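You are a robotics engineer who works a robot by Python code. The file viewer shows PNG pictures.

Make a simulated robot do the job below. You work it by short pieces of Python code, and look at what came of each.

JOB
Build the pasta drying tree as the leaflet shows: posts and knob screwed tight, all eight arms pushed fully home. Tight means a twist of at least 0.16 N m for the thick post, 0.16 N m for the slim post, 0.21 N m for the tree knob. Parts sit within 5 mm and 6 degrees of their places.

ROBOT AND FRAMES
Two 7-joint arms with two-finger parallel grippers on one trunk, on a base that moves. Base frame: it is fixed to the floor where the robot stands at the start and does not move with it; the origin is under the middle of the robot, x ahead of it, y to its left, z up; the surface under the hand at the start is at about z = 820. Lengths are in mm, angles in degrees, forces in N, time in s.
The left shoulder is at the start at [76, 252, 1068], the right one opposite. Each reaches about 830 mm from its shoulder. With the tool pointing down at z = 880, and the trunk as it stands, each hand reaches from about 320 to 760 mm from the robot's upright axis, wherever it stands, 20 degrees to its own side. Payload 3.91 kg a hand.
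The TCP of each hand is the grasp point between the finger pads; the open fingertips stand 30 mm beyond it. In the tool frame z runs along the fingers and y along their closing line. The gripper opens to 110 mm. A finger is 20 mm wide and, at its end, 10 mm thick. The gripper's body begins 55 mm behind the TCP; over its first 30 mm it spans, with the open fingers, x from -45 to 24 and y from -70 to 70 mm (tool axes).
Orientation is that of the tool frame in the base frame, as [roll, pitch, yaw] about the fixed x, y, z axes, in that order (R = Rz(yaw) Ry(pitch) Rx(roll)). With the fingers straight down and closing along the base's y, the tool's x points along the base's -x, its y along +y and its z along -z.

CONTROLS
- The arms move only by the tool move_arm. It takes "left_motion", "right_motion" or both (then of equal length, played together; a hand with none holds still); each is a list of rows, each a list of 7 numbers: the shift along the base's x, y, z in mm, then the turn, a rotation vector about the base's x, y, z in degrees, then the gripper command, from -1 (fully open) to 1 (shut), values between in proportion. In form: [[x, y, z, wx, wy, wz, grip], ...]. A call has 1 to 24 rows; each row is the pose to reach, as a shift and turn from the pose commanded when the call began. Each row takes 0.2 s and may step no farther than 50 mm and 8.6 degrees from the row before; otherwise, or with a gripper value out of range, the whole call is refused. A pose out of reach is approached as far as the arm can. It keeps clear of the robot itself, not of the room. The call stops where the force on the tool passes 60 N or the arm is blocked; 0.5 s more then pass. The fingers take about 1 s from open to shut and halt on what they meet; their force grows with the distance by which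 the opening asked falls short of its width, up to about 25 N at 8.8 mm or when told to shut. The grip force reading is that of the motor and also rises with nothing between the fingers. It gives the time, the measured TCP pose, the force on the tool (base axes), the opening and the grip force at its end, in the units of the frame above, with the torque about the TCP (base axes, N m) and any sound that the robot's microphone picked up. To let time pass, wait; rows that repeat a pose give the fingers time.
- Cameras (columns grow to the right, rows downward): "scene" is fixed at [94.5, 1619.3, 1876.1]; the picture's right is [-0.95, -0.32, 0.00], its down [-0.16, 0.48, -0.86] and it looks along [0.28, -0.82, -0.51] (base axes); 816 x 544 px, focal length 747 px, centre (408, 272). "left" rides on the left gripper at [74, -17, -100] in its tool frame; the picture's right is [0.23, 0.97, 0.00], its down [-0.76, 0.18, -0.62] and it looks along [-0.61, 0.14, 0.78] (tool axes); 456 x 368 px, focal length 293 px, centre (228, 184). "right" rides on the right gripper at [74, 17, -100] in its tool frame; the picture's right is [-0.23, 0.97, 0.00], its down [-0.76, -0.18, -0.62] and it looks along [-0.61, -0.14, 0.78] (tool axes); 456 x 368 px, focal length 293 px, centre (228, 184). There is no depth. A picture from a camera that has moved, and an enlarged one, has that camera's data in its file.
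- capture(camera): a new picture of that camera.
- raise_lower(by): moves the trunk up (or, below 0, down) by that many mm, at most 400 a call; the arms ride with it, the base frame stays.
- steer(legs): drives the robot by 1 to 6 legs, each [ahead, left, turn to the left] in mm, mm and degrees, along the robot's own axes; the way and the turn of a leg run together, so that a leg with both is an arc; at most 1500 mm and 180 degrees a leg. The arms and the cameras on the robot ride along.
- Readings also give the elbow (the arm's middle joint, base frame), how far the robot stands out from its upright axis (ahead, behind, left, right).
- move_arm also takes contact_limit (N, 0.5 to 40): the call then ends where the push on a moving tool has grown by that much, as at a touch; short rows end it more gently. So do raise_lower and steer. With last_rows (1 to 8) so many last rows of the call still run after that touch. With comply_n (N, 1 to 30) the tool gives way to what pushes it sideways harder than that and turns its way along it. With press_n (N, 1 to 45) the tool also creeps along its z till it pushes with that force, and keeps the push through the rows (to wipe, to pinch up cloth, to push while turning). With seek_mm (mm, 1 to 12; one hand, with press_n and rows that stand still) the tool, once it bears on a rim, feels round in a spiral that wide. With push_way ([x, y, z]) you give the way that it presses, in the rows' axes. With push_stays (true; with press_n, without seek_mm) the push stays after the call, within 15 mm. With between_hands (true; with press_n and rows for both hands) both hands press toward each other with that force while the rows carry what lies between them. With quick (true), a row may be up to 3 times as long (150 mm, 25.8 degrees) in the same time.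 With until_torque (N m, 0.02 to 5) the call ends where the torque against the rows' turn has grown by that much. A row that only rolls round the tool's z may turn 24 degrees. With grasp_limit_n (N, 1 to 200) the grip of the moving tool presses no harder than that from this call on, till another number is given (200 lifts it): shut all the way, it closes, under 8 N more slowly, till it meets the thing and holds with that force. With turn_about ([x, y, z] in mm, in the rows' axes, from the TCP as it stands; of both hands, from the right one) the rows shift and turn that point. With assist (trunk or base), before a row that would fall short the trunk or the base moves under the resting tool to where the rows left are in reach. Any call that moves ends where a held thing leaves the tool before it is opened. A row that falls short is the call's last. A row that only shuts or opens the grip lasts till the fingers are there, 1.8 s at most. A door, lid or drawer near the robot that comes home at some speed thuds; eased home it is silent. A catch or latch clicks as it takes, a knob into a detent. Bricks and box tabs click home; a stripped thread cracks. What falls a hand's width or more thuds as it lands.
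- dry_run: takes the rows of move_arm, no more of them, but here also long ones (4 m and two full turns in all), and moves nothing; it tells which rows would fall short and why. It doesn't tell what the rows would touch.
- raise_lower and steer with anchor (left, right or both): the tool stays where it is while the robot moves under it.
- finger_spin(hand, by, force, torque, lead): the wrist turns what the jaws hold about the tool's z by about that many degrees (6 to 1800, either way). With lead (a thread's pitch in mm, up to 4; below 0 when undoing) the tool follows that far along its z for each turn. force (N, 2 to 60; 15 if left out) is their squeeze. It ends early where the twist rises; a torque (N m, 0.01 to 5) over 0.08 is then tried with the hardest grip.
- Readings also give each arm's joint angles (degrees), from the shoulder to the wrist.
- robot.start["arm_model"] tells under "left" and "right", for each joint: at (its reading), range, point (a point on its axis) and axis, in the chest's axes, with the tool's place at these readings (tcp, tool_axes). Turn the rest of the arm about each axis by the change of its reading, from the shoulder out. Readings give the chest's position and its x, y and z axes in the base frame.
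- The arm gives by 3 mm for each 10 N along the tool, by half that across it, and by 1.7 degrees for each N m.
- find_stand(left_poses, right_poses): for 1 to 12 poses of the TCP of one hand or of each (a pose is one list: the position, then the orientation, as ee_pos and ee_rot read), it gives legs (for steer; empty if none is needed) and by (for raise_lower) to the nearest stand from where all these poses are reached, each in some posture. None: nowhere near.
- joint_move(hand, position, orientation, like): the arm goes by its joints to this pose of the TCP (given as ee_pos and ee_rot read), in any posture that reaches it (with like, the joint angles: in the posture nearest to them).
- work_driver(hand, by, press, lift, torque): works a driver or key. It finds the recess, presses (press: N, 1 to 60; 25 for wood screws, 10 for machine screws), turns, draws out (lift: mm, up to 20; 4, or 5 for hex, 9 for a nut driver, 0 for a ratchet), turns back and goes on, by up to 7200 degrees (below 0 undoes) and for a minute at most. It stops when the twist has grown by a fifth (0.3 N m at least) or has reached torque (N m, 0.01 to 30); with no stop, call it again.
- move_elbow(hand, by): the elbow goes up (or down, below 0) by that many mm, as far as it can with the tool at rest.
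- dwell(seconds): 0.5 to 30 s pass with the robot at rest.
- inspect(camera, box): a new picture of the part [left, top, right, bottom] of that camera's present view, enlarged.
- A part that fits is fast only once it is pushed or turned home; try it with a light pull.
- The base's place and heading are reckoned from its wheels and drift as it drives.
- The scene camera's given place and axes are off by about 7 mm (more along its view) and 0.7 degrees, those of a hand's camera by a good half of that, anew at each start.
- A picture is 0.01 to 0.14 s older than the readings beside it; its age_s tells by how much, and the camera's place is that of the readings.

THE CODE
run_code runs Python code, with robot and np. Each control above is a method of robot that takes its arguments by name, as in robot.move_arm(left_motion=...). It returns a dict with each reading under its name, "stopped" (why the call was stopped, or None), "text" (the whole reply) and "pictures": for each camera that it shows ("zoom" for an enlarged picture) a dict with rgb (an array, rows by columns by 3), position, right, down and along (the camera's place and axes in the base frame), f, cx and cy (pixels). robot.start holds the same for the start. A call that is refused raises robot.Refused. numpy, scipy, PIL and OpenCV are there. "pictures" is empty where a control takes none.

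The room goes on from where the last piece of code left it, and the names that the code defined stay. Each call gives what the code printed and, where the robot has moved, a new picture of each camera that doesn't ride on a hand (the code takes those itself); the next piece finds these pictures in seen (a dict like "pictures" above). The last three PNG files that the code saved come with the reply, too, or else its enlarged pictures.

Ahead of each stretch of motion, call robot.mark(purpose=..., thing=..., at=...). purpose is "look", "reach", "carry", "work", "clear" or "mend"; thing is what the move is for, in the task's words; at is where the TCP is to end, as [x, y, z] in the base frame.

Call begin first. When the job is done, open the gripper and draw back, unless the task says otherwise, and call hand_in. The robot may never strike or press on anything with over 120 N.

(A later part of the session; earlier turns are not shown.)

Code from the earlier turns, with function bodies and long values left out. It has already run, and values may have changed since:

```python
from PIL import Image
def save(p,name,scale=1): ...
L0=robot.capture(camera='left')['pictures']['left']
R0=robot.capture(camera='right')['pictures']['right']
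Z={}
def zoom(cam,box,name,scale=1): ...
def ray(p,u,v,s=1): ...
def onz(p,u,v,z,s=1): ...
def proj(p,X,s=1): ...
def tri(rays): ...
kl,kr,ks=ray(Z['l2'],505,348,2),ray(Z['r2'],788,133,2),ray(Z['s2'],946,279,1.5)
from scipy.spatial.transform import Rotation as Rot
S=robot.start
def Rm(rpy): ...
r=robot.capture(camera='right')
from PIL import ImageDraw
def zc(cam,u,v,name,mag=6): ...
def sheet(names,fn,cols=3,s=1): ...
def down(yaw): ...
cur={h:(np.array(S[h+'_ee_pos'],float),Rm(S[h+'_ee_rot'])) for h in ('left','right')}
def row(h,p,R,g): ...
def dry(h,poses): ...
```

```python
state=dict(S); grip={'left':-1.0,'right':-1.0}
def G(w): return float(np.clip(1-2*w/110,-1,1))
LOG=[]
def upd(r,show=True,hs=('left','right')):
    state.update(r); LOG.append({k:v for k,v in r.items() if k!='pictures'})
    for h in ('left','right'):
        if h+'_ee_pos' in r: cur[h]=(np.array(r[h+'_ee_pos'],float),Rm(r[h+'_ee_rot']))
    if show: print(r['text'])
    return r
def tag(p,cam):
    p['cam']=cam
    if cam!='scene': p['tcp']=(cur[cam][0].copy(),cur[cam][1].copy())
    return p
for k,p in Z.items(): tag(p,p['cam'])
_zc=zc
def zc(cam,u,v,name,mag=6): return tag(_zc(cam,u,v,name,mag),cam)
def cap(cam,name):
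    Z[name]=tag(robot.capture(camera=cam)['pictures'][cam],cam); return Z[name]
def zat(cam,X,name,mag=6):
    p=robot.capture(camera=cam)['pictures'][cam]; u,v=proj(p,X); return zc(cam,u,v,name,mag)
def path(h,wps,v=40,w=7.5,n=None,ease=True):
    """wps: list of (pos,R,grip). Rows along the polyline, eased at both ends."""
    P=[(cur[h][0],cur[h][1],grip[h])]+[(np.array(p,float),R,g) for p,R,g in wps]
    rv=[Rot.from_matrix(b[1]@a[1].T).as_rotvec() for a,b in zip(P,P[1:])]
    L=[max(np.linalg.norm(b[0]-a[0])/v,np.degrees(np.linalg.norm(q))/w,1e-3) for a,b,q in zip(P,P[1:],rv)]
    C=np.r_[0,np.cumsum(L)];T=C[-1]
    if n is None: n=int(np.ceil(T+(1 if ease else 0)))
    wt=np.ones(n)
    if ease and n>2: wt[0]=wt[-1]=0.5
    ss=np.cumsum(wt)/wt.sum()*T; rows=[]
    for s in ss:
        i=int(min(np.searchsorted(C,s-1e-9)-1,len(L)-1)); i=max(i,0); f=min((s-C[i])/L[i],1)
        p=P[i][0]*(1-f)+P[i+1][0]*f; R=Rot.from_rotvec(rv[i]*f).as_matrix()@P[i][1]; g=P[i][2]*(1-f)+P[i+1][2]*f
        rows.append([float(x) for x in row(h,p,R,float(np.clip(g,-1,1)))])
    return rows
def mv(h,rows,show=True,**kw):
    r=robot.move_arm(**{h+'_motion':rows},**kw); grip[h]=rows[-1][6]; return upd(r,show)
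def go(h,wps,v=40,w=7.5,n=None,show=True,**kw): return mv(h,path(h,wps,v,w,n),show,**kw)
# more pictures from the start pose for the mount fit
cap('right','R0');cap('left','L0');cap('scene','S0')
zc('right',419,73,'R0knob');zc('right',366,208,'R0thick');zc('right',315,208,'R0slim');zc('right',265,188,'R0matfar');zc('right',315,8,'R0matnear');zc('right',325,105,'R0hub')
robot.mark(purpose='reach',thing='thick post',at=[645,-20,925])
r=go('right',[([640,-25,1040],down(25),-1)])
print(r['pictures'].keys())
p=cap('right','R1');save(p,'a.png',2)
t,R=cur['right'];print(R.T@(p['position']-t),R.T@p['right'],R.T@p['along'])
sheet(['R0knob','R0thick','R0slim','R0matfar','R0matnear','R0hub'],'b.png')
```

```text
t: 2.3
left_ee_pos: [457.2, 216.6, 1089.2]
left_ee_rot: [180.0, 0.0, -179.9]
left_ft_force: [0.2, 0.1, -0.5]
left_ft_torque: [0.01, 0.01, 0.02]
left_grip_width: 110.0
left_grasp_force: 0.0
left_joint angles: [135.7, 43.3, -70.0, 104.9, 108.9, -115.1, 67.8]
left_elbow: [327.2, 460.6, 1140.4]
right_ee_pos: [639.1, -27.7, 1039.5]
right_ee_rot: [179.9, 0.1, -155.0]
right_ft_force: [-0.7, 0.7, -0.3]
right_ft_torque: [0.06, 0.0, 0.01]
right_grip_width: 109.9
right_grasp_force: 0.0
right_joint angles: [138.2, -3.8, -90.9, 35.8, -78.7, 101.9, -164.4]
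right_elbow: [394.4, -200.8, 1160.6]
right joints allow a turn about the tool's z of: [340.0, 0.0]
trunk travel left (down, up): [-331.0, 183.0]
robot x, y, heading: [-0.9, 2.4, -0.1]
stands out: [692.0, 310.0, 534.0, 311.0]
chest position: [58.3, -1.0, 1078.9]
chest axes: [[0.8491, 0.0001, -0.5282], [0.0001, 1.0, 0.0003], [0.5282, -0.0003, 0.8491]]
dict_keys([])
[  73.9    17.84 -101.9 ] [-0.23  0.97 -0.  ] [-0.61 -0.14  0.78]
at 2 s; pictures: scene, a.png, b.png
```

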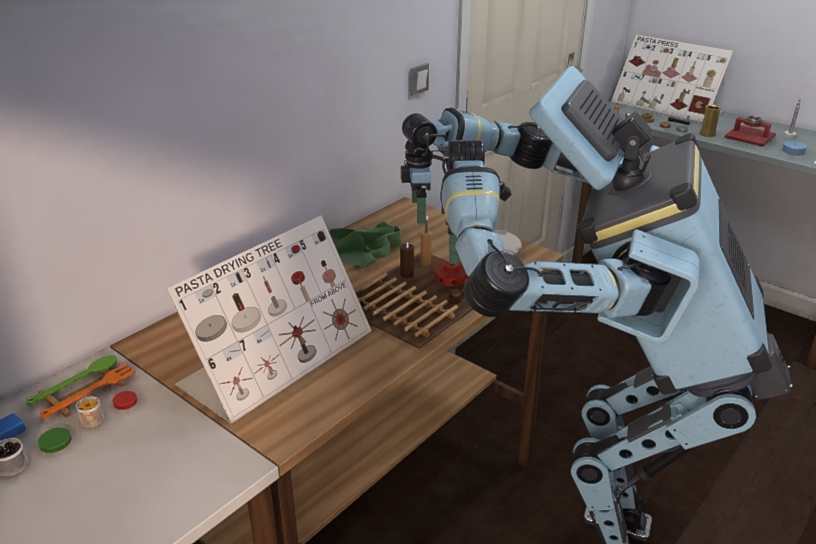

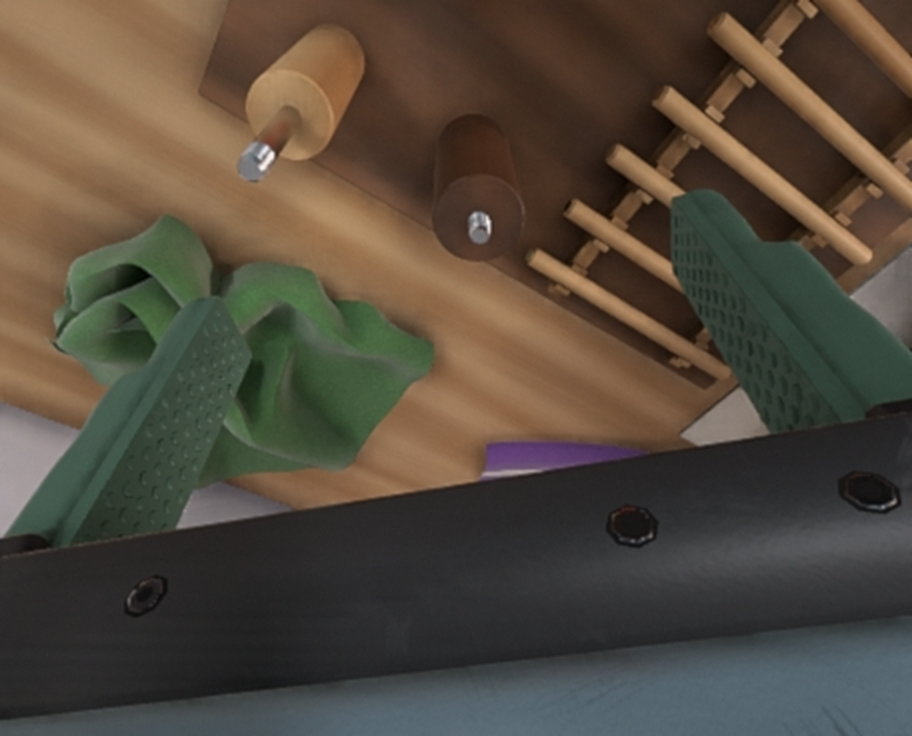

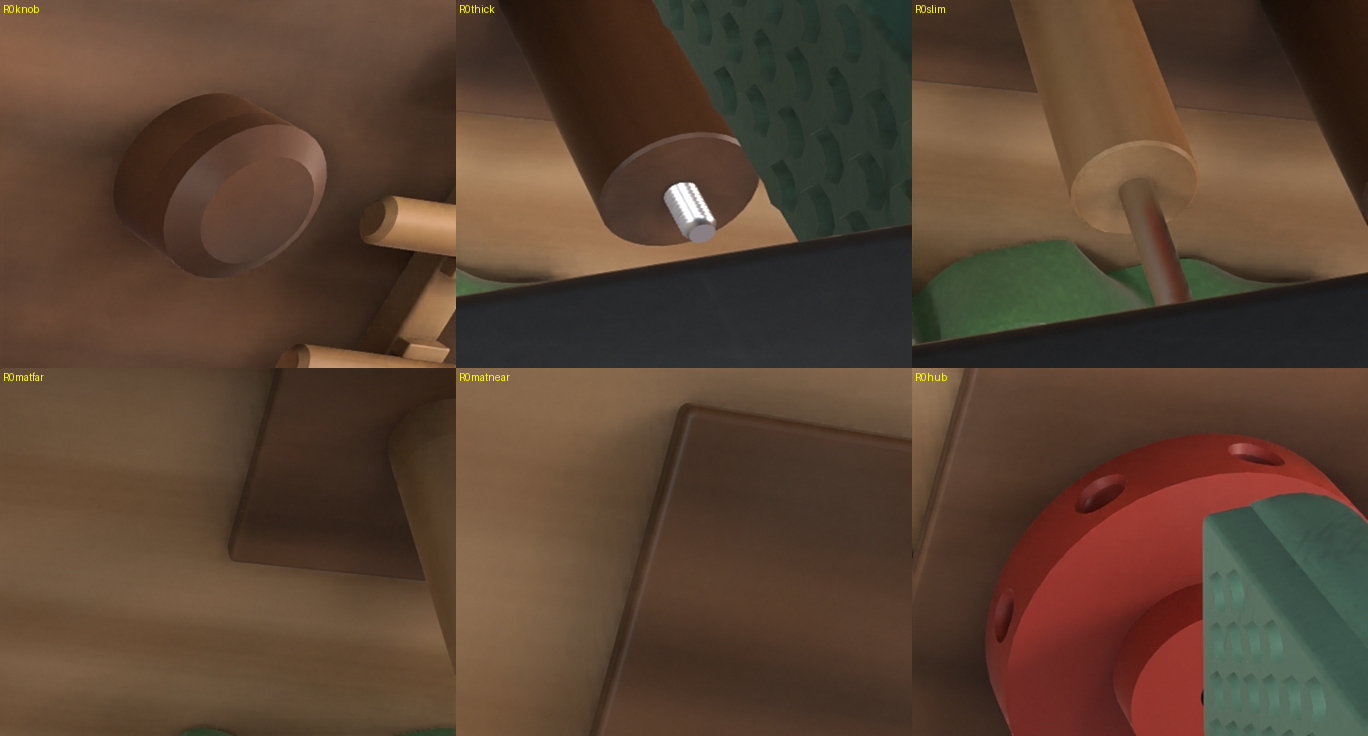

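```python
zc('right',240,108,'R1thick');zc('right',140,65,'R1slim');zc('right',105,40,'R1matfar');zc('right',285,112,'R1a78');zc('right',335,45,'R1a456',5);zc('right',425,120,'R1b5')
sheet(['R1thick','R1slim','R1matfar','R1a78','R1a456','R1b5'],'a.png')
for n in ('R1','R1thick','R1slim'): print(Z[n]['position'],Z[n]['along']*100)
p=cap('left','L1'); print(p['position'],Z['L0']['position'],p['along']*100,Z['L0']['along']*100)
zc('left',100,55,'L1knob');zc('left',125,75,'L1a');zc('left',235,130,'L1b123');zc('left',190,200,'L1b48');zc('left',30,65,'L1hub');zc('left',235,110,'L1mat')
sheet(['L1knob','L1a','L1b123','L1b48','L1hub','L1mat'],'b.png')
p=zc('scene',440,230,'S1');save(p,'c.png',1.5); print(p['position'],p['along']*100,Z['S0']['along']*100)
```

```text
[ 564.5  -43.  1141.3] [ 61.    13.06 -78.15]
[ 564.5  -43.  1141.3] [ 61.    13.06 -78.15]
[ 564.5  -43.  1141.3] [ 61.    13.06 -78.15]
[ 383.4  197.8 1191.6] [ 383.5  198.2 1191.4] [ 60.81  14.21 -78.1 ] [ 60.8   14.18 -78.12]
[  94.5 1619.3 1876.1] [ 27.85 -81.67 -50.54] [ 27.85 -81.67 -50.54]
at 2 s; pictures: a.png, b.png, c.png
```

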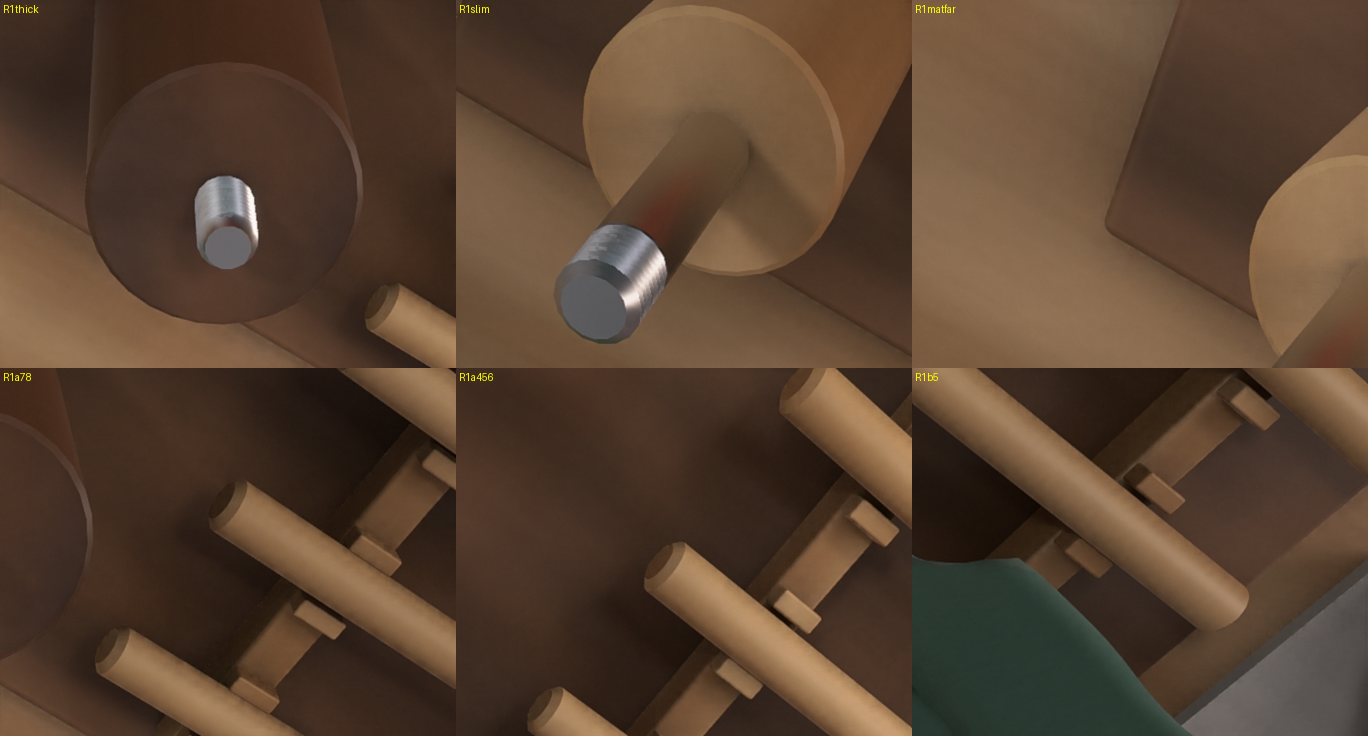

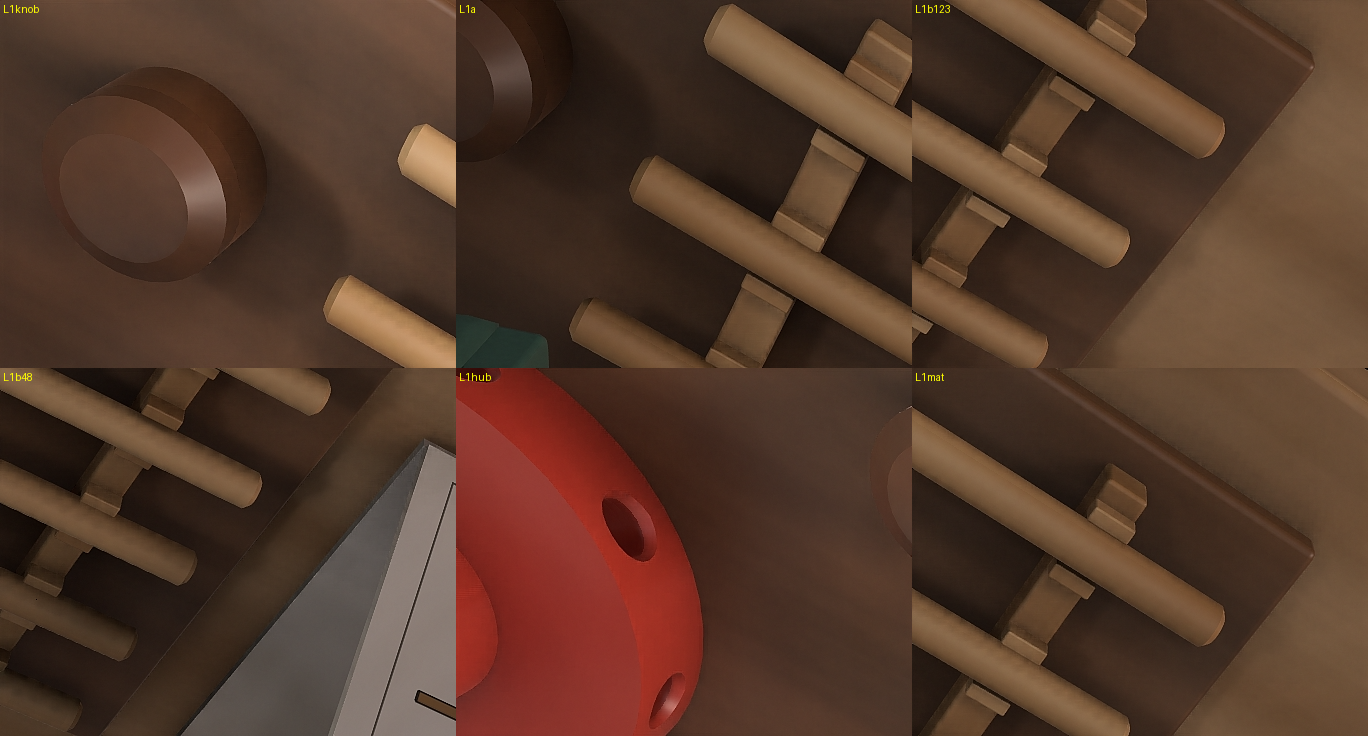

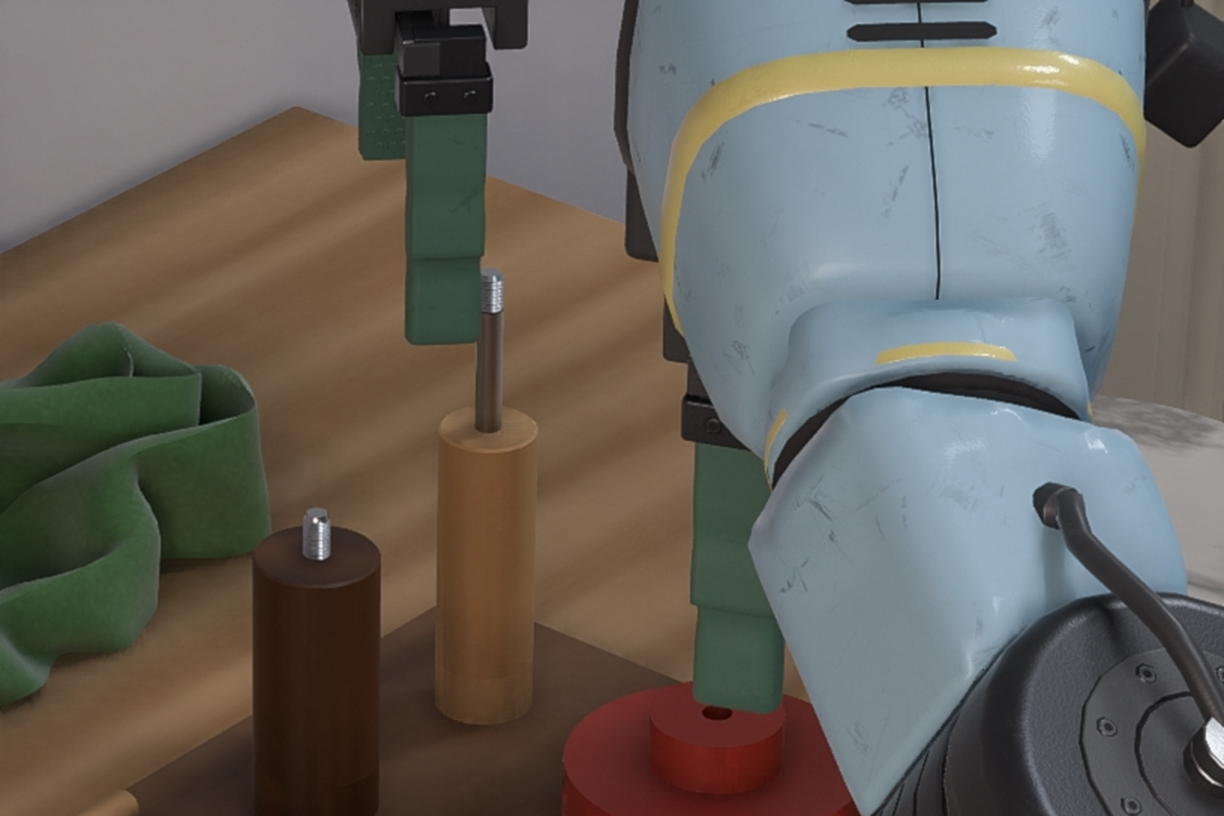

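```python
from scipy.optimize import least_squares
OBS=[] # (pic, point, u, v, sigma_px)
def ob(pic,pt,u,v,sig=1.5,s=1): OBS.append((pic,pt,u/s,v/s,sig))
for a in [('R0knob','knob',257.5,210.5),('R0knob','A2',373,220),('rarm','A3',289,206),('rarm','A4',212,338),('R0thick','tstud',246,233),('R0thick','ttop',224.5,190),('R0slim','stop',222,187.5),('R0matfar','matfar',229,192,3),
 ('R0hub','h158',344,86,2),('R1thick','tstud',228,247),('R1thick','ttop',225,198,2.5),('R1slim','srod',137,307),('R1slim','stop',257,144,2.5),('R1matfar','matfar',192,229,4),('R1a456','A4',337,15,3),('R1b5','B5',316,242,5),
 ('L1knob','knob',123.5,198.5),('L1a','A2',180,174,2),('L1a','A3',120,315,2),('L1b123','B1',301,140,2),('L1b123','B2',208,251,2),('L1b123','B3',126,352,2),('L1b48','B4',323,31,2),('L1b48','B5',255,124,2),('L1b48','B6',190,202,2),
 ('L1hub','h113',173,159,2),('L1hub','h68',211,332,2),('L1mat','matB',401,188,4)]: ob(*a)
for i,q in enumerate([(593,673),(499,623),(403,574),(309,528),(212,484),(125,439)]): ob('s2','B%d'%(i+1),*q,1,1.5)
for n,q in (('knob',(946,279)),('h68',(819,181)),('h113',(931,198)),('h158',(1032,172))): ob('s2',n,*q,1,1.5)
ob('s2','matB',620,783,3,1.5)
for n,q in (('tstud',(317,513)),('ttop',(317,556)),('stop',(488,429)),('srod',(492,272))): ob('S1',n,*q,1,1.5)
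# tool-fixed observations: (pic, hand, tcp pose, (sx,sy), u, v, sigma)
TOB=[('rfa','right',Z['rfa']['tcp'],(1,-1),254,52,4),('rfa','right',Z['rfa']['tcp'],(-1,-1),356,233,4),('rfb','right',Z['rfa']['tcp'],(1,1),141,57,4),('rfb','right',Z['rfa']['tcp'],(-1,1),142,283,5),
('lfa','left',Z['lfa']['tcp'],(1,-1),301,65,4),('lfa','left',Z['lfa']['tcp'],(-1,-1),310,295,5),('lfb','left',Z['lfa']['tcp'],(1,1),212,53,4),('lfb','left',Z['lfa']['tcp'],(-1,1),117,235,4),
('S1','right',Z['R1']['tcp'],(-1,-1),360/1.5,160/1.5,3)]
CAMS=['scene','left','right']; CAL={c:np.zeros(6) for c in CAMS}; PTS={}; VOFF={}
def vkey(p): return (p['cam'],)+tuple(np.round(p['position'],1))
def fix(p,cal=None,vo=None):
    c=(cal or CAL)[p['cam']]; M=np.array([p['right'],p['down'],p['along']]).T
    M2=M@Rot.from_rotvec(np.radians(c[3:])).as_matrix()
    q=dict(p); q['position']=np.array(p['position'])+M@c[:3]+(VOFF if vo is None else vo).get(vkey(p),0); q['right'],q['down'],q['along']=M2.T; return q
def BA(vs=0.5,verbose=True):
    global FING
    names=sorted({o[1] for o in OBS}); names=[n for n in names if len({vkey(Z[o[0]]) for o in OBS if o[1]==n})>1]
    obs=[o for o in OBS if o[1] in names]
    views=sorted({vkey(Z[o[0]]) for o in obs if Z[o[0]]['cam']!='scene'})
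    X0=[tri([ray(fix(Z[o[0]]),o[2],o[3]) for o in obs if o[1]==n])[0] for n in names]
    x0=np.r_[np.concatenate([CAL[c] for c in CAMS]),0,0,0,np.zeros(3*len(views)),np.ravel(X0)]
    def un(x):
        return {c:x[6*i:6*i+6] for i,c in enumerate(CAMS)},x[18:21],{v:x[21+3*i:24+3*i] for i,v in enumerate(views)},{n:x[21+3*len(views)+3*i:][:3] for i,n in enumerate(names)}
    def res(x):
        cal,fg,vo,P=un(x); F={n:fix(Z[n],cal,vo) for n in {o[0] for o in obs}|{o[0] for o in TOB}}
        r=[(proj(F[o[0]],P[o[1]])-o[2:4])/o[4] for o in obs]
        for n,h,(t,R),(sx,sy),u,v,sg in TOB:
            r.append((proj(F[n],t+R@np.array([sx*(10+fg[0]),sy*(55+fg[1]),30+fg[2]]))-(u,v))/sg)
        r+= [cal['scene']/[7,7,12,.7,.7,.7],cal['left']/[4,4,5,.4,.4,.4],cal['right']/[4,4,5,.4,.4,.4],fg/[.5,1.5,1.]]+[v/vs for v in vo.values()]
        return np.concatenate(r)
    s=least_squares(res,x0,loss='soft_l1',f_scale=2); cal,FING,vo,P=un(s.x); CAL.update(cal);PTS.update(P);VOFF.clear();VOFF.update(vo)
    if verbose:
        sd=np.sqrt(np.diag(np.linalg.inv(s.jac.T@s.jac))); c2,_,_,Ps=un(sd)
        print('cost',s.cost,len(s.fun)-len(s.x)); 
        for c in CAMS: print(c,cal[c],c2[c])
        print(FING,list(vo.values()))
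        for n in names: print(n,P[n],Ps[n])
        r=s.fun
        for i,o in enumerate(obs+TOB):
            if np.abs(r[2*i:2*i+2]).max()>1.8: print('  res',o[0],o[1],r[2*i:2*i+2])
BA(0.8)
```

```text
cost 7.755146960203635 47
scene [-1.89  2.36  0.29 -0.66 -0.25 -0.19] [5.6  6.49 6.63 0.19 0.17 0.22]
left [ 5.4  -2.36  3.79 -0.04  0.16  0.1 ] [0.84 0.91 1.8  0.24 0.28 0.13]
right [3.65 0.47 2.37 0.09 0.07 0.1 ] [0.77 0.97 1.81 0.19 0.19 0.14]
[ 0.02  1.53 -0.3 ] [array([ 0.19, -0.03,  0.08]), array([0.29, 0.  , 0.05]), array([-0.24,  0.02, -0.09])]
A2 [519.43 105.28 844.43] [1.24 1.07 2.07]
A3 [550.86  93.51 844.75] [1.29 1.1  2.07]
A4 [582.15  81.42 844.91] [1.38 1.11 2.21]
B1 [545.48 267.67 844.11] [1.36 1.27 1.99]
B2 [576.17 254.67 844.29] [1.39 1.28 1.98]
B3 [607.29 242.38 844.45] [1.43 1.3  1.99]
B4 [638.61 231.01 845.02] [1.47 1.33 1.99]
B5 [671.23 219.64 844.88] [1.49 1.34 1.99]
B6 [701.76 207.18 844.88] [1.58 1.43 2.05]
h113 [528.79   7.8  841.55] [1.32 1.83 2.29]
h158 [505.01 -17.3  840.65] [1.21 0.97 1.99]
h68 [562.67   8.83 841.13] [1.38 1.85 2.24]
knob [505.5   73.19 857.36] [1.16 1.03 1.92]
matB [531.92 287.69 826.28] [1.62 1.55 2.41]
matfar [ 664.02 -147.24  827.74] [1.72 1.37 2.66]
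srod [634.48 -82.74 976.54] [1.07 0.82 1.84]
stop [634.58 -83.   923.55] [1.13 0.83 1.81]
tstud [663.26  -7.92 928.22] [1.17 0.82 1.8 ]
ttop [663.02  -7.83 913.75] [1.2  0.87 1.83]
at 2 s; pictures: none, as the robot has not moved
```

```python
def camtcp(h):
    p=robot.capture(camera=h)['pictures'][h]; t,R=cur[h]; return R.T@(p['position']-t)
def brief(r,hs=('right',)):
    for l in r['text'].split('\n'):
        if any(k in l for k in ('elbow','chest','stands out','robot x','trunk travel')): continue
        if (l.startswith('left') and 'left' not in hs) or (l.startswith('right') and 'right' not in hs): continue
        print(l)
robot.mark(purpose='reach',thing='thick post',at=[663.2,-7.9,903])
r=go('right',[([663.2,-7.9,975],down(20),G(85)),([663.2,-7.9,903],down(20),G(60))],v=30,show=False);brief(r)
print(camtcp('right'))
p=cap('right','R2');save(p,'a.png',2)
zat('right',[663.2,-7.9,922],'R2thick',2.5);zat('right',PTS['tstud'],'R2stud',6);sheet(['R2thick','R2stud'],'b.png',2,1.5)
print(proj(fix(Z['R2stud']),PTS['tstud'],1.5)+[684,0],proj(fix(Z['R2thick']),PTS['tstud'],1.5))
p=zc('scene',430,245,'S2');save(p,'c.png',1.5)
```

```text
t: 3.4
right_ee_pos: [658.8, -9.7, 986.1]
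right_ee_rot: [179.8, -0.1, -159.2]
right_ft_force: [-0.2, 0.8, -0.8]
right_ft_torque: [-0.01, -0.02, -0.01]
right_grip_width: 85.3
right_grasp_force: 0.0
right_joint angles: [132.7, -12.1, -93.0, 21.1, -81.1, 98.0, -167.2]
right hand out of reach, approached as far as the arm can: row 3 (row 3: the arm would meet the robot's body; short by 10.0 mm and 1.0 degrees)
right joints allow a turn about the tool's z of: [0.0, 0.0]
[ 74.61  18.14 -98.81]
[962.47 263.67] [319.25 289.69]
at 3 s; pictures: scene, a.png, b.png, c.png
```

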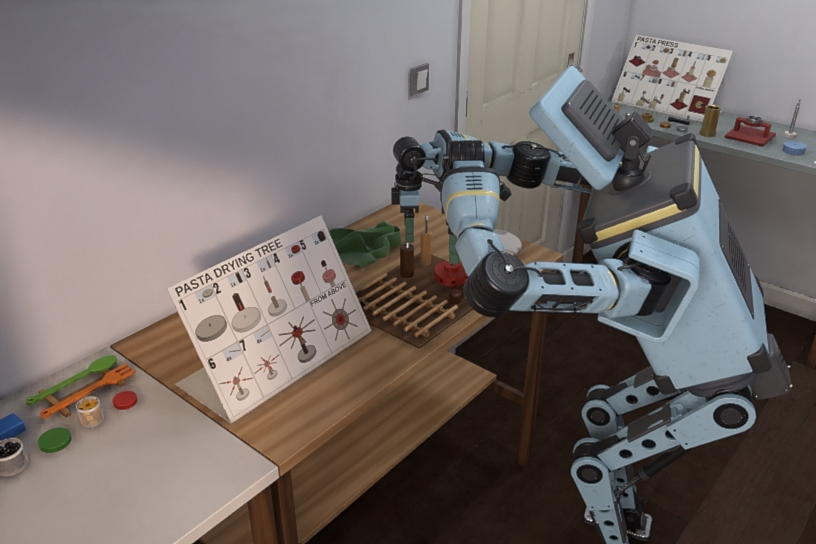

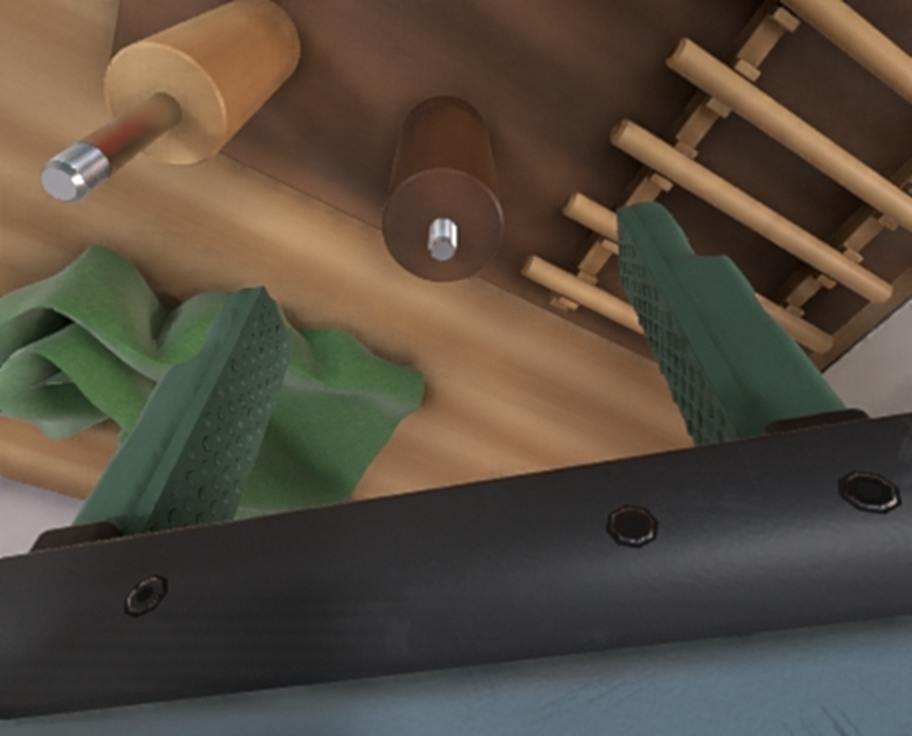

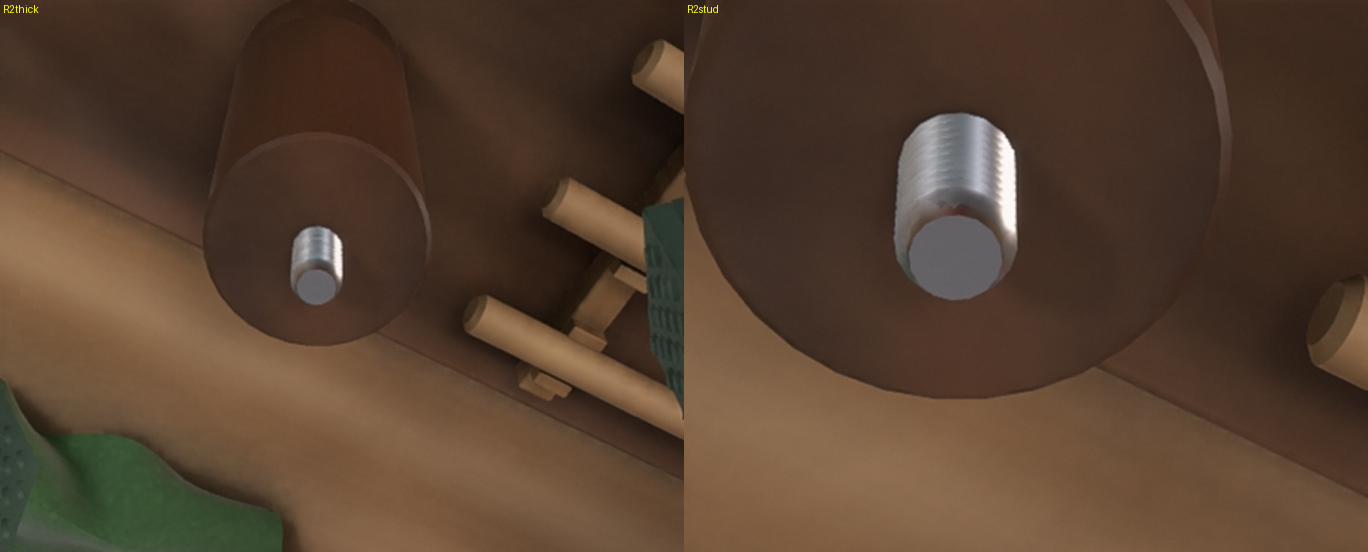

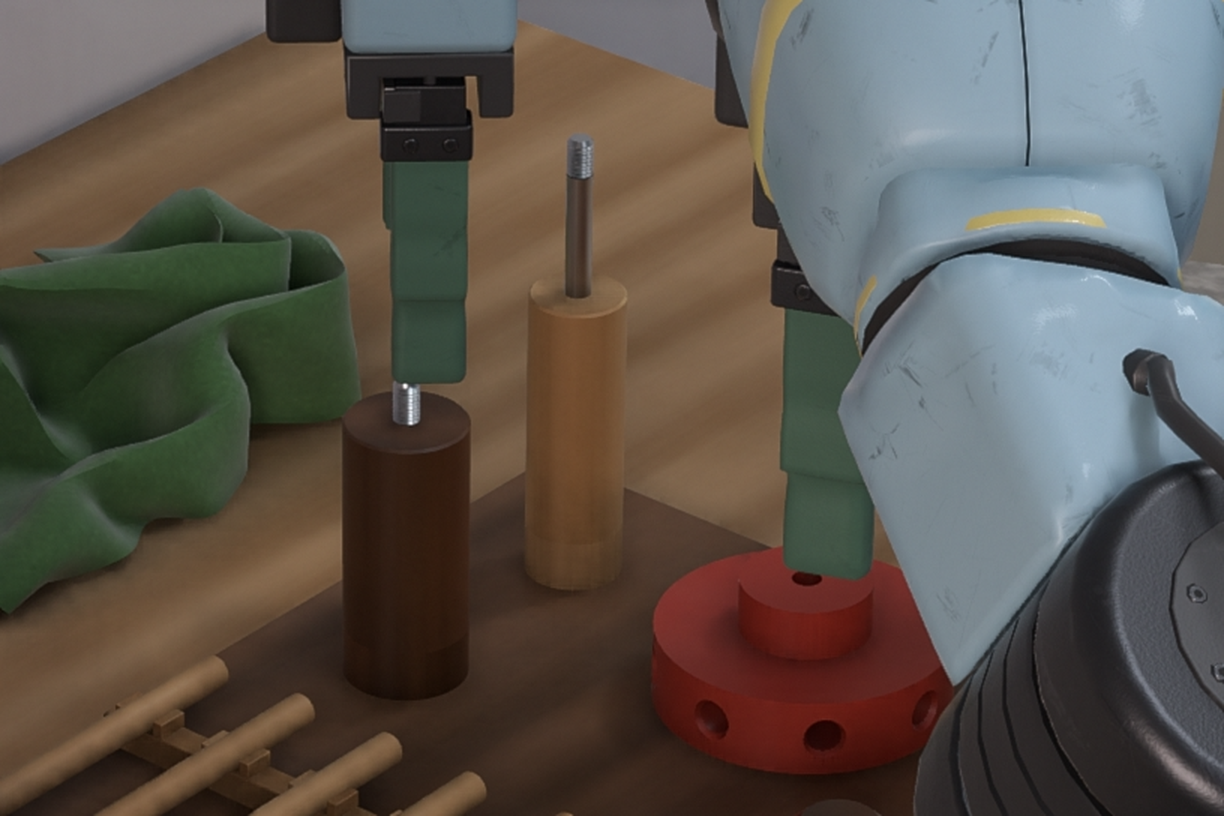

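```python
ob('R2stud','tstud',955-684,257,1.5,1.5)
zat('right',PTS['srod'],'R2rod');zc('right',275,118,'R2a78');zc('right',325,48,'R2a56');sheet(['R2rod','R2a78','R2a56'],'a.png')
for y in (20,10,0):
    print(y,dry('right',[([663.2,-7.9,950],down(y)),([663.2,-7.9,925],down(y)),([663.2,-7.9,903],down(y)),([663.2,-7.9,930],down(y)),([620,-20,1040],down(y))]))
def rpy(R): return [float(x) for x in Rot.from_matrix(R).as_euler('xyz',degrees=True)]
print(robot.find_stand(right_poses=[[663,-8,903,*rpy(down(10))],[663,-8,960,*rpy(down(10))],[490,-237,1150,*rpy(down(0))],[505,73,870,*rpy(down(0))]])['text'])
for z in (855,860): print(onz(fix(Z['rstud']),222,207,z))
```

```text
20 every row is in reach
10 every row is in reach
0 every row is in reach
legs: [[150.0, 75.0, 0.0]]
by: 0.0
[ 487.2  -233.36  855.  ]
[ 485.09 -232.08  860.  ]
at 3 s; pictures: scene, a.png
```

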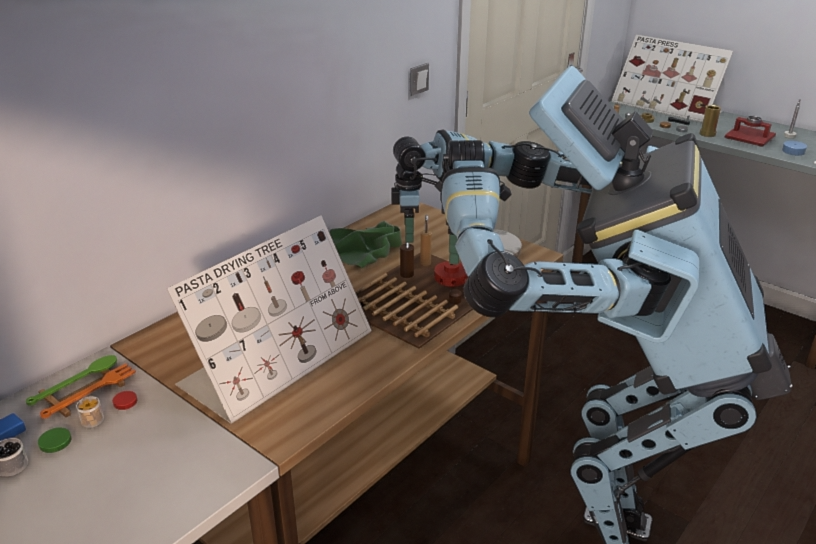

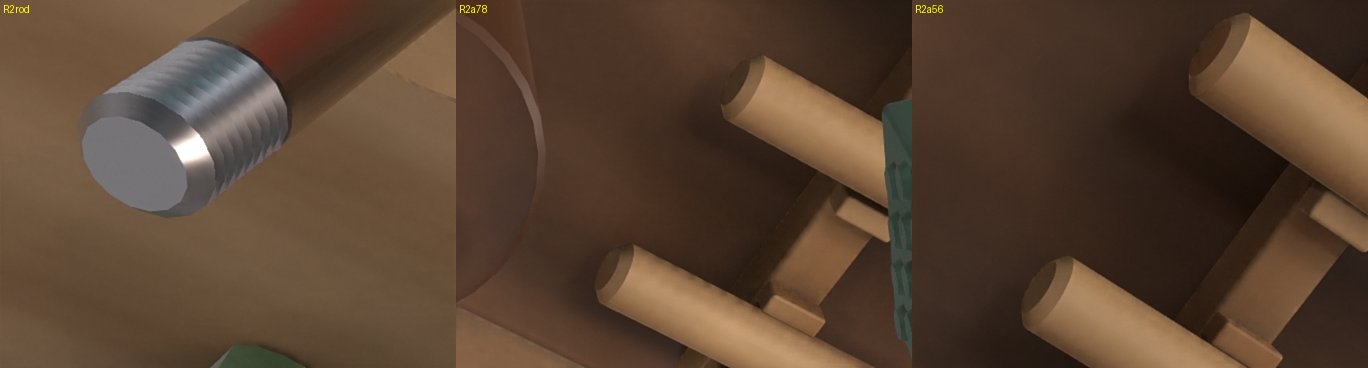

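```python
ob('R2rod','srod',135,163.5)
for n,q1,q2,p1,p2 in (('A7',(221,130),(280,82),'R1a78','R2a78'),('A8',(107,279),(153,270),'R1a78','R2a78'),('A5',(201,193),(298,48),'R1a456','R2a56'),('A6',(83,336),(127,286),'R1a456','R2a56')):
    ob(p1,n,*q1,2.5);ob(p2,n,*q2,2.5)
BA(0.8)
T=(PTS['tstud']+PTS['ttop'])/2; T[2]=903
rows=path('right',[([T[0]-2,T[1]-1,955],down(15),G(75)),([T[0],T[1],930],down(12),G(65)),(T,down(10),G(58))],v=25)
print(robot.dry_run(right_motion=rows)['text'])
r=mv('right',rows,assist='trunk')
print(camtcp('right'))
p=cap('right','R3');save(p,'a.png',2)
p=zc('scene',430,245,'S3');save(p,'c.png',1)
```

```text
cost 8.28245527116097 55
scene [-2.1   2.23  0.35 -0.67 -0.24 -0.2 ] [5.6  6.47 6.37 0.19 0.17 0.21]
left [ 5.45 -2.29  3.8  -0.02  0.14  0.1 ] [0.8  0.89 1.76 0.23 0.26 0.12]
right [3.84 0.58 2.35 0.11 0.04 0.09] [0.67 0.91 1.73 0.17 0.17 0.14]
[ 0.01  1.54 -0.29] [array([ 0.2 , -0.06,  0.06]), array([ 0.24, -0.06, -0.  ]), array([-0.29, -0.15, -0.22]), array([0.09, 0.25, 0.19])]
A2 [519.38 105.13 844.26] [1.19 1.01 2.01]
A3 [550.81  93.36 844.58] [1.23 1.03 2.  ]
A4 [582.11  81.27 844.72] [1.29 1.05 2.15]
A5 [614.06  68.99 846.36] [ 2.06  4.6  12.59]
A6 [643.4   56.65 847.11] [ 5.83  7.08 22.55]
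A7 [676.74  46.6  840.73] [ 7.12  5.07 18.7 ]
A8 [708.18  34.46 842.23] [ 6.17  2.86 12.24]
B1 [545.42 267.57 843.99] [1.31 1.21 1.95]
B2 [576.11 254.56 844.15] [1.33 1.21 1.94]
B3 [607.24 242.26 844.3 ] [1.37 1.23 1.94]
B4 [638.57 230.88 844.86] [1.4  1.26 1.95]
B5 [671.21 219.49 844.68] [1.41 1.25 1.92]
B6 [701.72 207.04 844.69] [1.51 1.35 2.  ]
h113 [528.75   7.57 841.35] [1.26 1.75 2.22]
h158 [504.94 -17.43 840.52] [1.16 0.91 1.93]
h68 [562.64   8.6  840.93] [1.32 1.76 2.18]
knob [505.44  73.04 857.23] [1.1  0.96 1.87]
matB [531.86 287.58 826.16] [1.57 1.48 2.38]
matfar [ 663.92 -147.46  827.62] [1.66 1.27 2.64]
srod [634.5  -82.88 976.36] [1.01 0.76 1.76]
stop [634.54 -83.15 923.4 ] [1.08 0.76 1.76]
tstud [663.19  -8.08 928.04] [1.1  0.74 1.75]
ttop [662.99  -7.97 913.57] [1.13 0.79 1.77]
every row is in reach
t: 5.0
left_ee_pos: [457.3, 217.1, 1089.1]
left_ee_rot: [180.0, 0.0, -179.9]
left_ft_force: [0.8, 0.2, 0.8]
left_ft_torque: [0.02, 0.0, 0.03]
left_grip_width: 110.0
left_grasp_force: 0.0
left_joint angles: [135.7, 43.3, -70.0, 104.9, 108.9, -115.1, 67.8]
left_elbow: [327.2, 460.6, 1140.4]
right_ee_pos: [664.1, -7.4, 900.7]
right_ee_rot: [-179.7, -0.1, -169.9]
right_ft_force: [-0.5, -0.4, 0.2]
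right_ft_torque: [0.03, 0.01, 0.01]
right_grip_width: 57.5
right_grasp_force: 0.1
right_joint angles: [125.3, -11.0, -95.3, 24.4, -83.4, 90.8, -154.8]
right_elbow: [396.0, -157.6, 1082.2]
right joints allow a turn about the tool's z of: [320.0, -10.0]
trunk travel left (down, up): [-331.0, 183.0]
robot x, y, heading: [-0.9, 2.4, -0.1]
stands out: [716.0, 310.0, 535.0, 316.0]
chest position: [58.4, -0.7, 1078.9]
chest axes: [[0.8491, 0.0, -0.5282], [0.0, 1.0, 0.0], [0.5282, 0.0, 0.8491]]
[  73.27   16.24 -101.86]
at 5 s; pictures: scene, a.png, c.png
```

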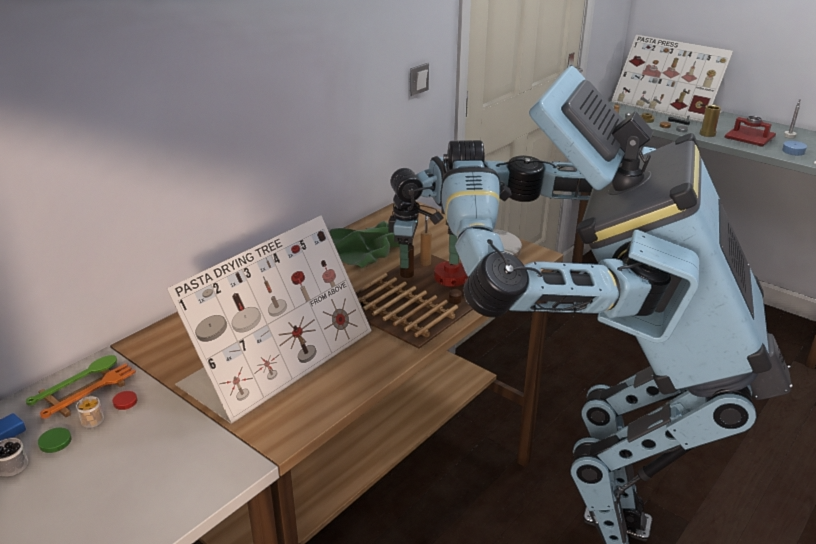

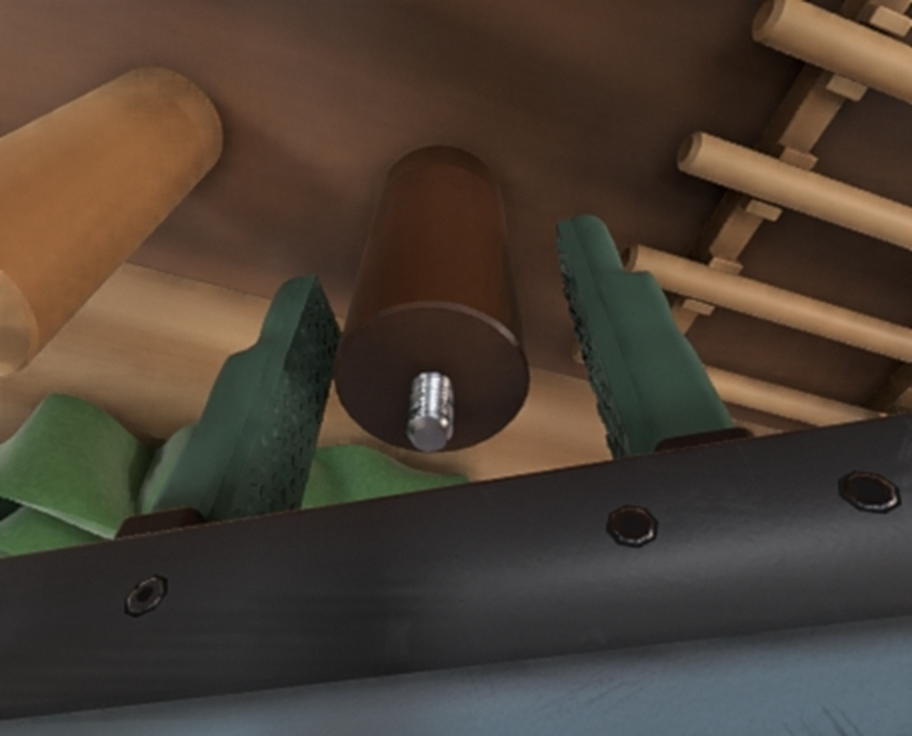

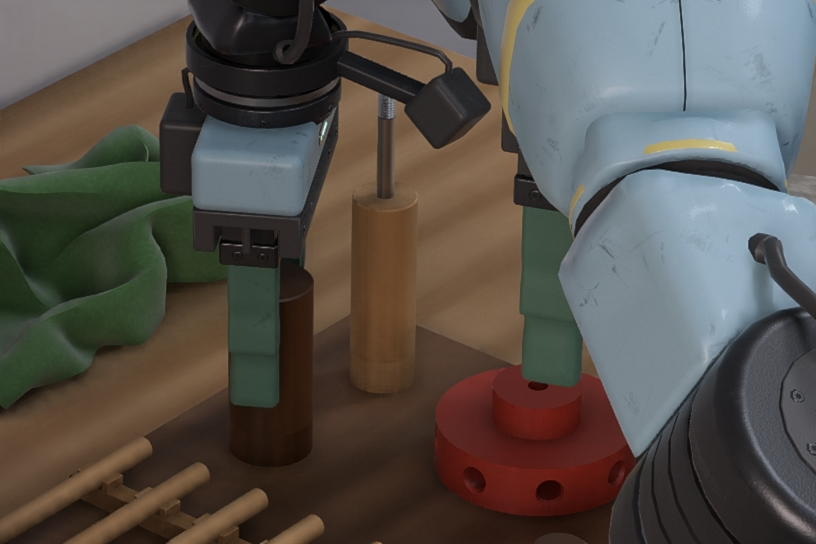

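```python
def Mof(p): return Rot.from_matrix(np.array([p['right'],p['down'],p['along']]).T).as_matrix()
MP={'right':np.array([74.15,17.15,-100.3]),'left':np.array([74.0,-17.15,-100.25])}
ms=[Z[n]['tcp'][1].T@Mof(Z[n]) for n in ('R0','R1','R2','R3')]
MR={'right':Rot.from_matrix(ms).mean().as_matrix(),'left':Z['L0']['tcp'][1].T@Mof(Z['L0'])}
print([np.degrees(Rot.from_matrix(m@MR['right'].T).as_rotvec()) for m in ms])
def tcpof(p):
    h=p['cam'];R=Mof(p)@MR[h].T; return np.array(p['position'])-R@MP[h],R
def tag(p,cam):
    p['cam']=cam
    if cam!='scene': p['tcp']=tcpof(p)
    return p
for k,p in Z.items(): tag(p,p['cam'])
for n in ('R0','R1','R2','R3','L0'): print(n,Z[n]['tcp'][0],np.array(rpy(Z[n]['tcp'][1])))
DIFF={'left':[],'right':[]}
def upd(r,show=True):
    state.update(r); LOG.append({k:v for k,v in r.items() if k!='pictures'})
    for h in ('left','right'):
        p=robot.capture(camera=h)['pictures'][h];p['cam']=h;cur[h]=tcpof(p)
        if h+'_ee_pos' in r: DIFF[h].append(np.r_[cur[h][1].T@(np.array(r[h+'_ee_pos'])-cur[h][0]),np.degrees(Rot.from_matrix(cur[h][1].T@Rm(r[h+'_ee_rot'])).as_rotvec())])
    if show: print(r['text'])
    return r
upd(r,False)
TOB=[(o[0],o[1],Z['R1']['tcp'] if o[0]=='S1' else Z[o[0]]['tcp'],*o[3:]) for o in TOB]
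zat('right',PTS['tstud'],'R3stud');zc('right',360,60,'R3a6');zc('right',385,20,'R3a5');sheet(['R3stud','R3a6','R3a5'],'a.png')
print(proj(fix(Z['R3stud']),PTS['tstud']))
```

```text
[array([-0.11, -0.03,  0.04]), array([-0.04,  0.01, -0.03]), array([ 0.02,  0.07, -0.02]), array([ 0.14, -0.05,  0.01])]
R0 [ 401.42 -157.71 1127.98] [179.89  -0.07 179.96]
R1 [ 638.98  -26.87 1041.08] [ 179.86    0.09 -154.97]
R2 [657.9   -8.98 984.52] [ 179.82   -0.17 -159.18]
R3 [665.26  -8.36 902.37] [-179.56   -0.05 -169.91]
L0 [ 457.47  215.48 1091.15] [-180.     0.  -179.9]
[163.64 184.94]
at 5 s; pictures: a.png
```

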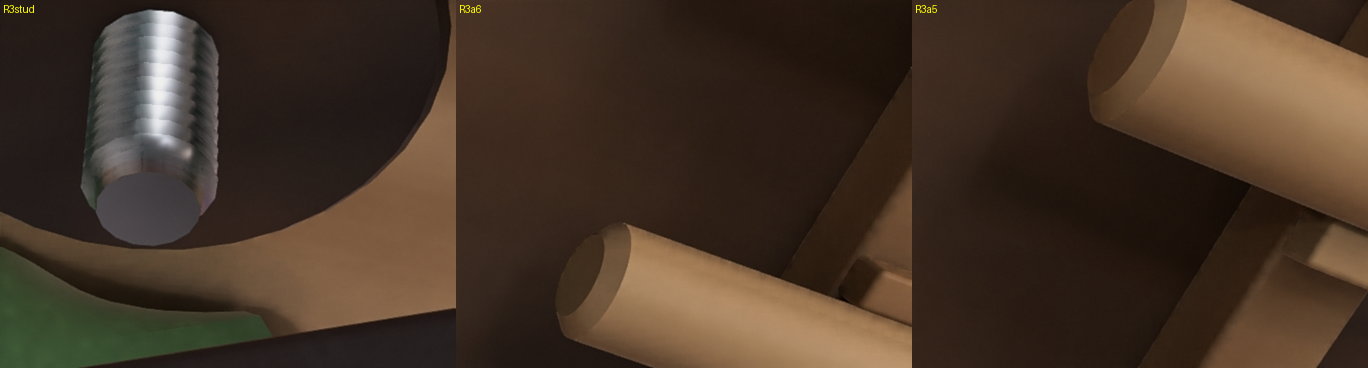

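```python
ob('R3stud','tstud',148,209);ob('R3a6','A6',124,275,2.5);ob('R3a5','A5',209,42,4)
for vs in (0.2,0.8):
    BA(vs); print('in tool',cur['right'][1].T@(PTS['tstud']-cur['right'][0]-VOFF[vkey(Z['R3'])]))
```

```text
cost 14.577258093755873 61
scene [-2.45  0.35  2.77 -0.67 -0.2  -0.2 ] [5.43 6.3  5.12 0.18 0.16 0.18]
left [ 3.53 -0.77  2.02  0.13  0.25  0.2 ] [0.55 0.75 1.42 0.15 0.17 0.11]
right [ 3.9  -0.62  0.86 -0.15 -0.08  0.07] [0.32 0.7  1.37 0.09 0.07 0.11]
[ 0.02  1.58 -0.24] [array([-0.01,  0.01, -0.01]), array([0.07, 0.04, 0.02]), array([-0.19, -0.14, -0.12]), array([ 0.49, -0.05,  0.24]), array([-0.16,  0.16, -0.13])]
A2 [518.69 103.85 845.64] [0.81 0.61 1.79]
A3 [550.06  92.11 846.04] [0.87 0.62 1.78]
A4 [581.87  80.55 845.41] [0.83 0.68 1.9 ]
A5 [614.55  70.2  841.18] [1.04 2.08 5.45]
A6 [644.    56.59 844.68] [1.48 1.4  4.4 ]
A7 [674.3   44.25 847.32] [ 6.78  4.68 17.67]
A8 [706.7   33.08 845.66] [ 6.07  2.66 11.99]
B1 [544.78 266.39 845.65] [0.93 0.85 1.74]
B2 [575.43 253.35 845.79] [0.96 0.85 1.73]
B3 [606.5  241.04 845.91] [0.99 0.86 1.73]
B4 [637.78 229.64 846.45] [1.02 0.88 1.73]
B5 [670.48 218.14 846.15] [0.96 0.79 1.65]
B6 [700.81 205.78 846.23] [1.11 0.95 1.77]
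h113 [528.03   6.28 842.69] [0.91 1.33 1.95]
h158 [504.2  -18.39 842.07] [0.82 0.59 1.7 ]
h68 [561.86   7.38 842.31] [0.96 1.35 1.92]
knob [504.7   71.81 858.74] [0.74 0.56 1.65]
matB [531.18 286.46 827.89] [1.24 1.17 2.19]
matfar [ 663.54 -148.18  829.07] [1.35 0.87 2.47]
srod [633.27 -83.26 977.67] [0.71 0.41 1.48]
stop [633.55 -83.67 925.02] [0.77 0.39 1.53]
tstud [662.02  -8.88 929.97] [0.71 0.29 1.45]
ttop [662.03  -8.72 915.2 ] [0.77 0.39 1.52]
in tool [  3.16  -0.33 -27.72]
cost 8.152182289086202 61
scene [-3.3   1.26  2.71 -0.67 -0.19 -0.16] [5.63 6.4  6.05 0.19 0.17 0.21]
left [ 3.56 -1.05  3.42  0.09  0.22  0.2 ] [0.77 0.87 1.7  0.22 0.25 0.12]
right [ 3.58 -0.56  2.1  -0.06 -0.04  0.15] [0.6  0.85 1.65 0.15 0.14 0.13]
[-0.07  1.02 -0.27] [array([-0.1 ,  0.12, -0.12]), array([ 0.24,  0.1 , -0.17]), array([-0.15, -0.37, -0.09]), array([ 0.44, -0.08,  0.52]), array([-0.36,  0.46, -0.3 ])]
A2 [519.39 104.1  844.59] [1.12 0.93 1.93]
A3 [550.77  92.34 844.94] [1.16 0.95 1.92]
A4 [582.34  80.52 844.66] [1.2  0.99 2.07]
A5 [615.01  70.38 840.16] [1.36 2.24 5.62]
A6 [644.78  57.08 842.57] [1.71 1.61 4.5 ]
A7 [676.33  45.35 842.3 ] [ 7.07  4.97 18.4 ]
A8 [707.73  33.3  843.56] [ 6.14  2.8  12.09]
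B1 [545.54 266.57 844.47] [1.24 1.15 1.88]
B2 [576.2  253.53 844.62] [1.27 1.15 1.87]
B3 [607.27 241.21 844.76] [1.3  1.17 1.87]
B4 [638.55 229.8  845.32] [1.33 1.2  1.87]
B5 [671.22 218.32 845.06] [1.32 1.18 1.84]
B6 [701.58 205.92 845.14] [1.42 1.29 1.92]
h113 [528.66   6.58 841.6 ] [1.19 1.65 2.15]
h158 [504.8  -18.19 840.89] [1.08 0.84 1.86]
h68 [562.48   7.66 841.24] [1.24 1.67 2.11]
knob [505.4   72.06 857.6 ] [1.04 0.88 1.79]
matB [531.98 286.64 826.68] [1.51 1.43 2.31]
matfar [ 663.76 -148.16  827.94] [1.57 1.16 2.59]
srod [633.92 -83.51 976.61] [0.94 0.71 1.69]
stop [634.11 -83.81 923.76] [1.   0.69 1.69]
tstud [662.83  -8.93 928.48] [1.01 0.68 1.66]
ttop [662.67  -8.82 913.97] [1.05 0.73 1.7 ]
in tool [  2.24  -0.85 -26.41]
at 5 s; pictures: none, as the robot has not moved
```

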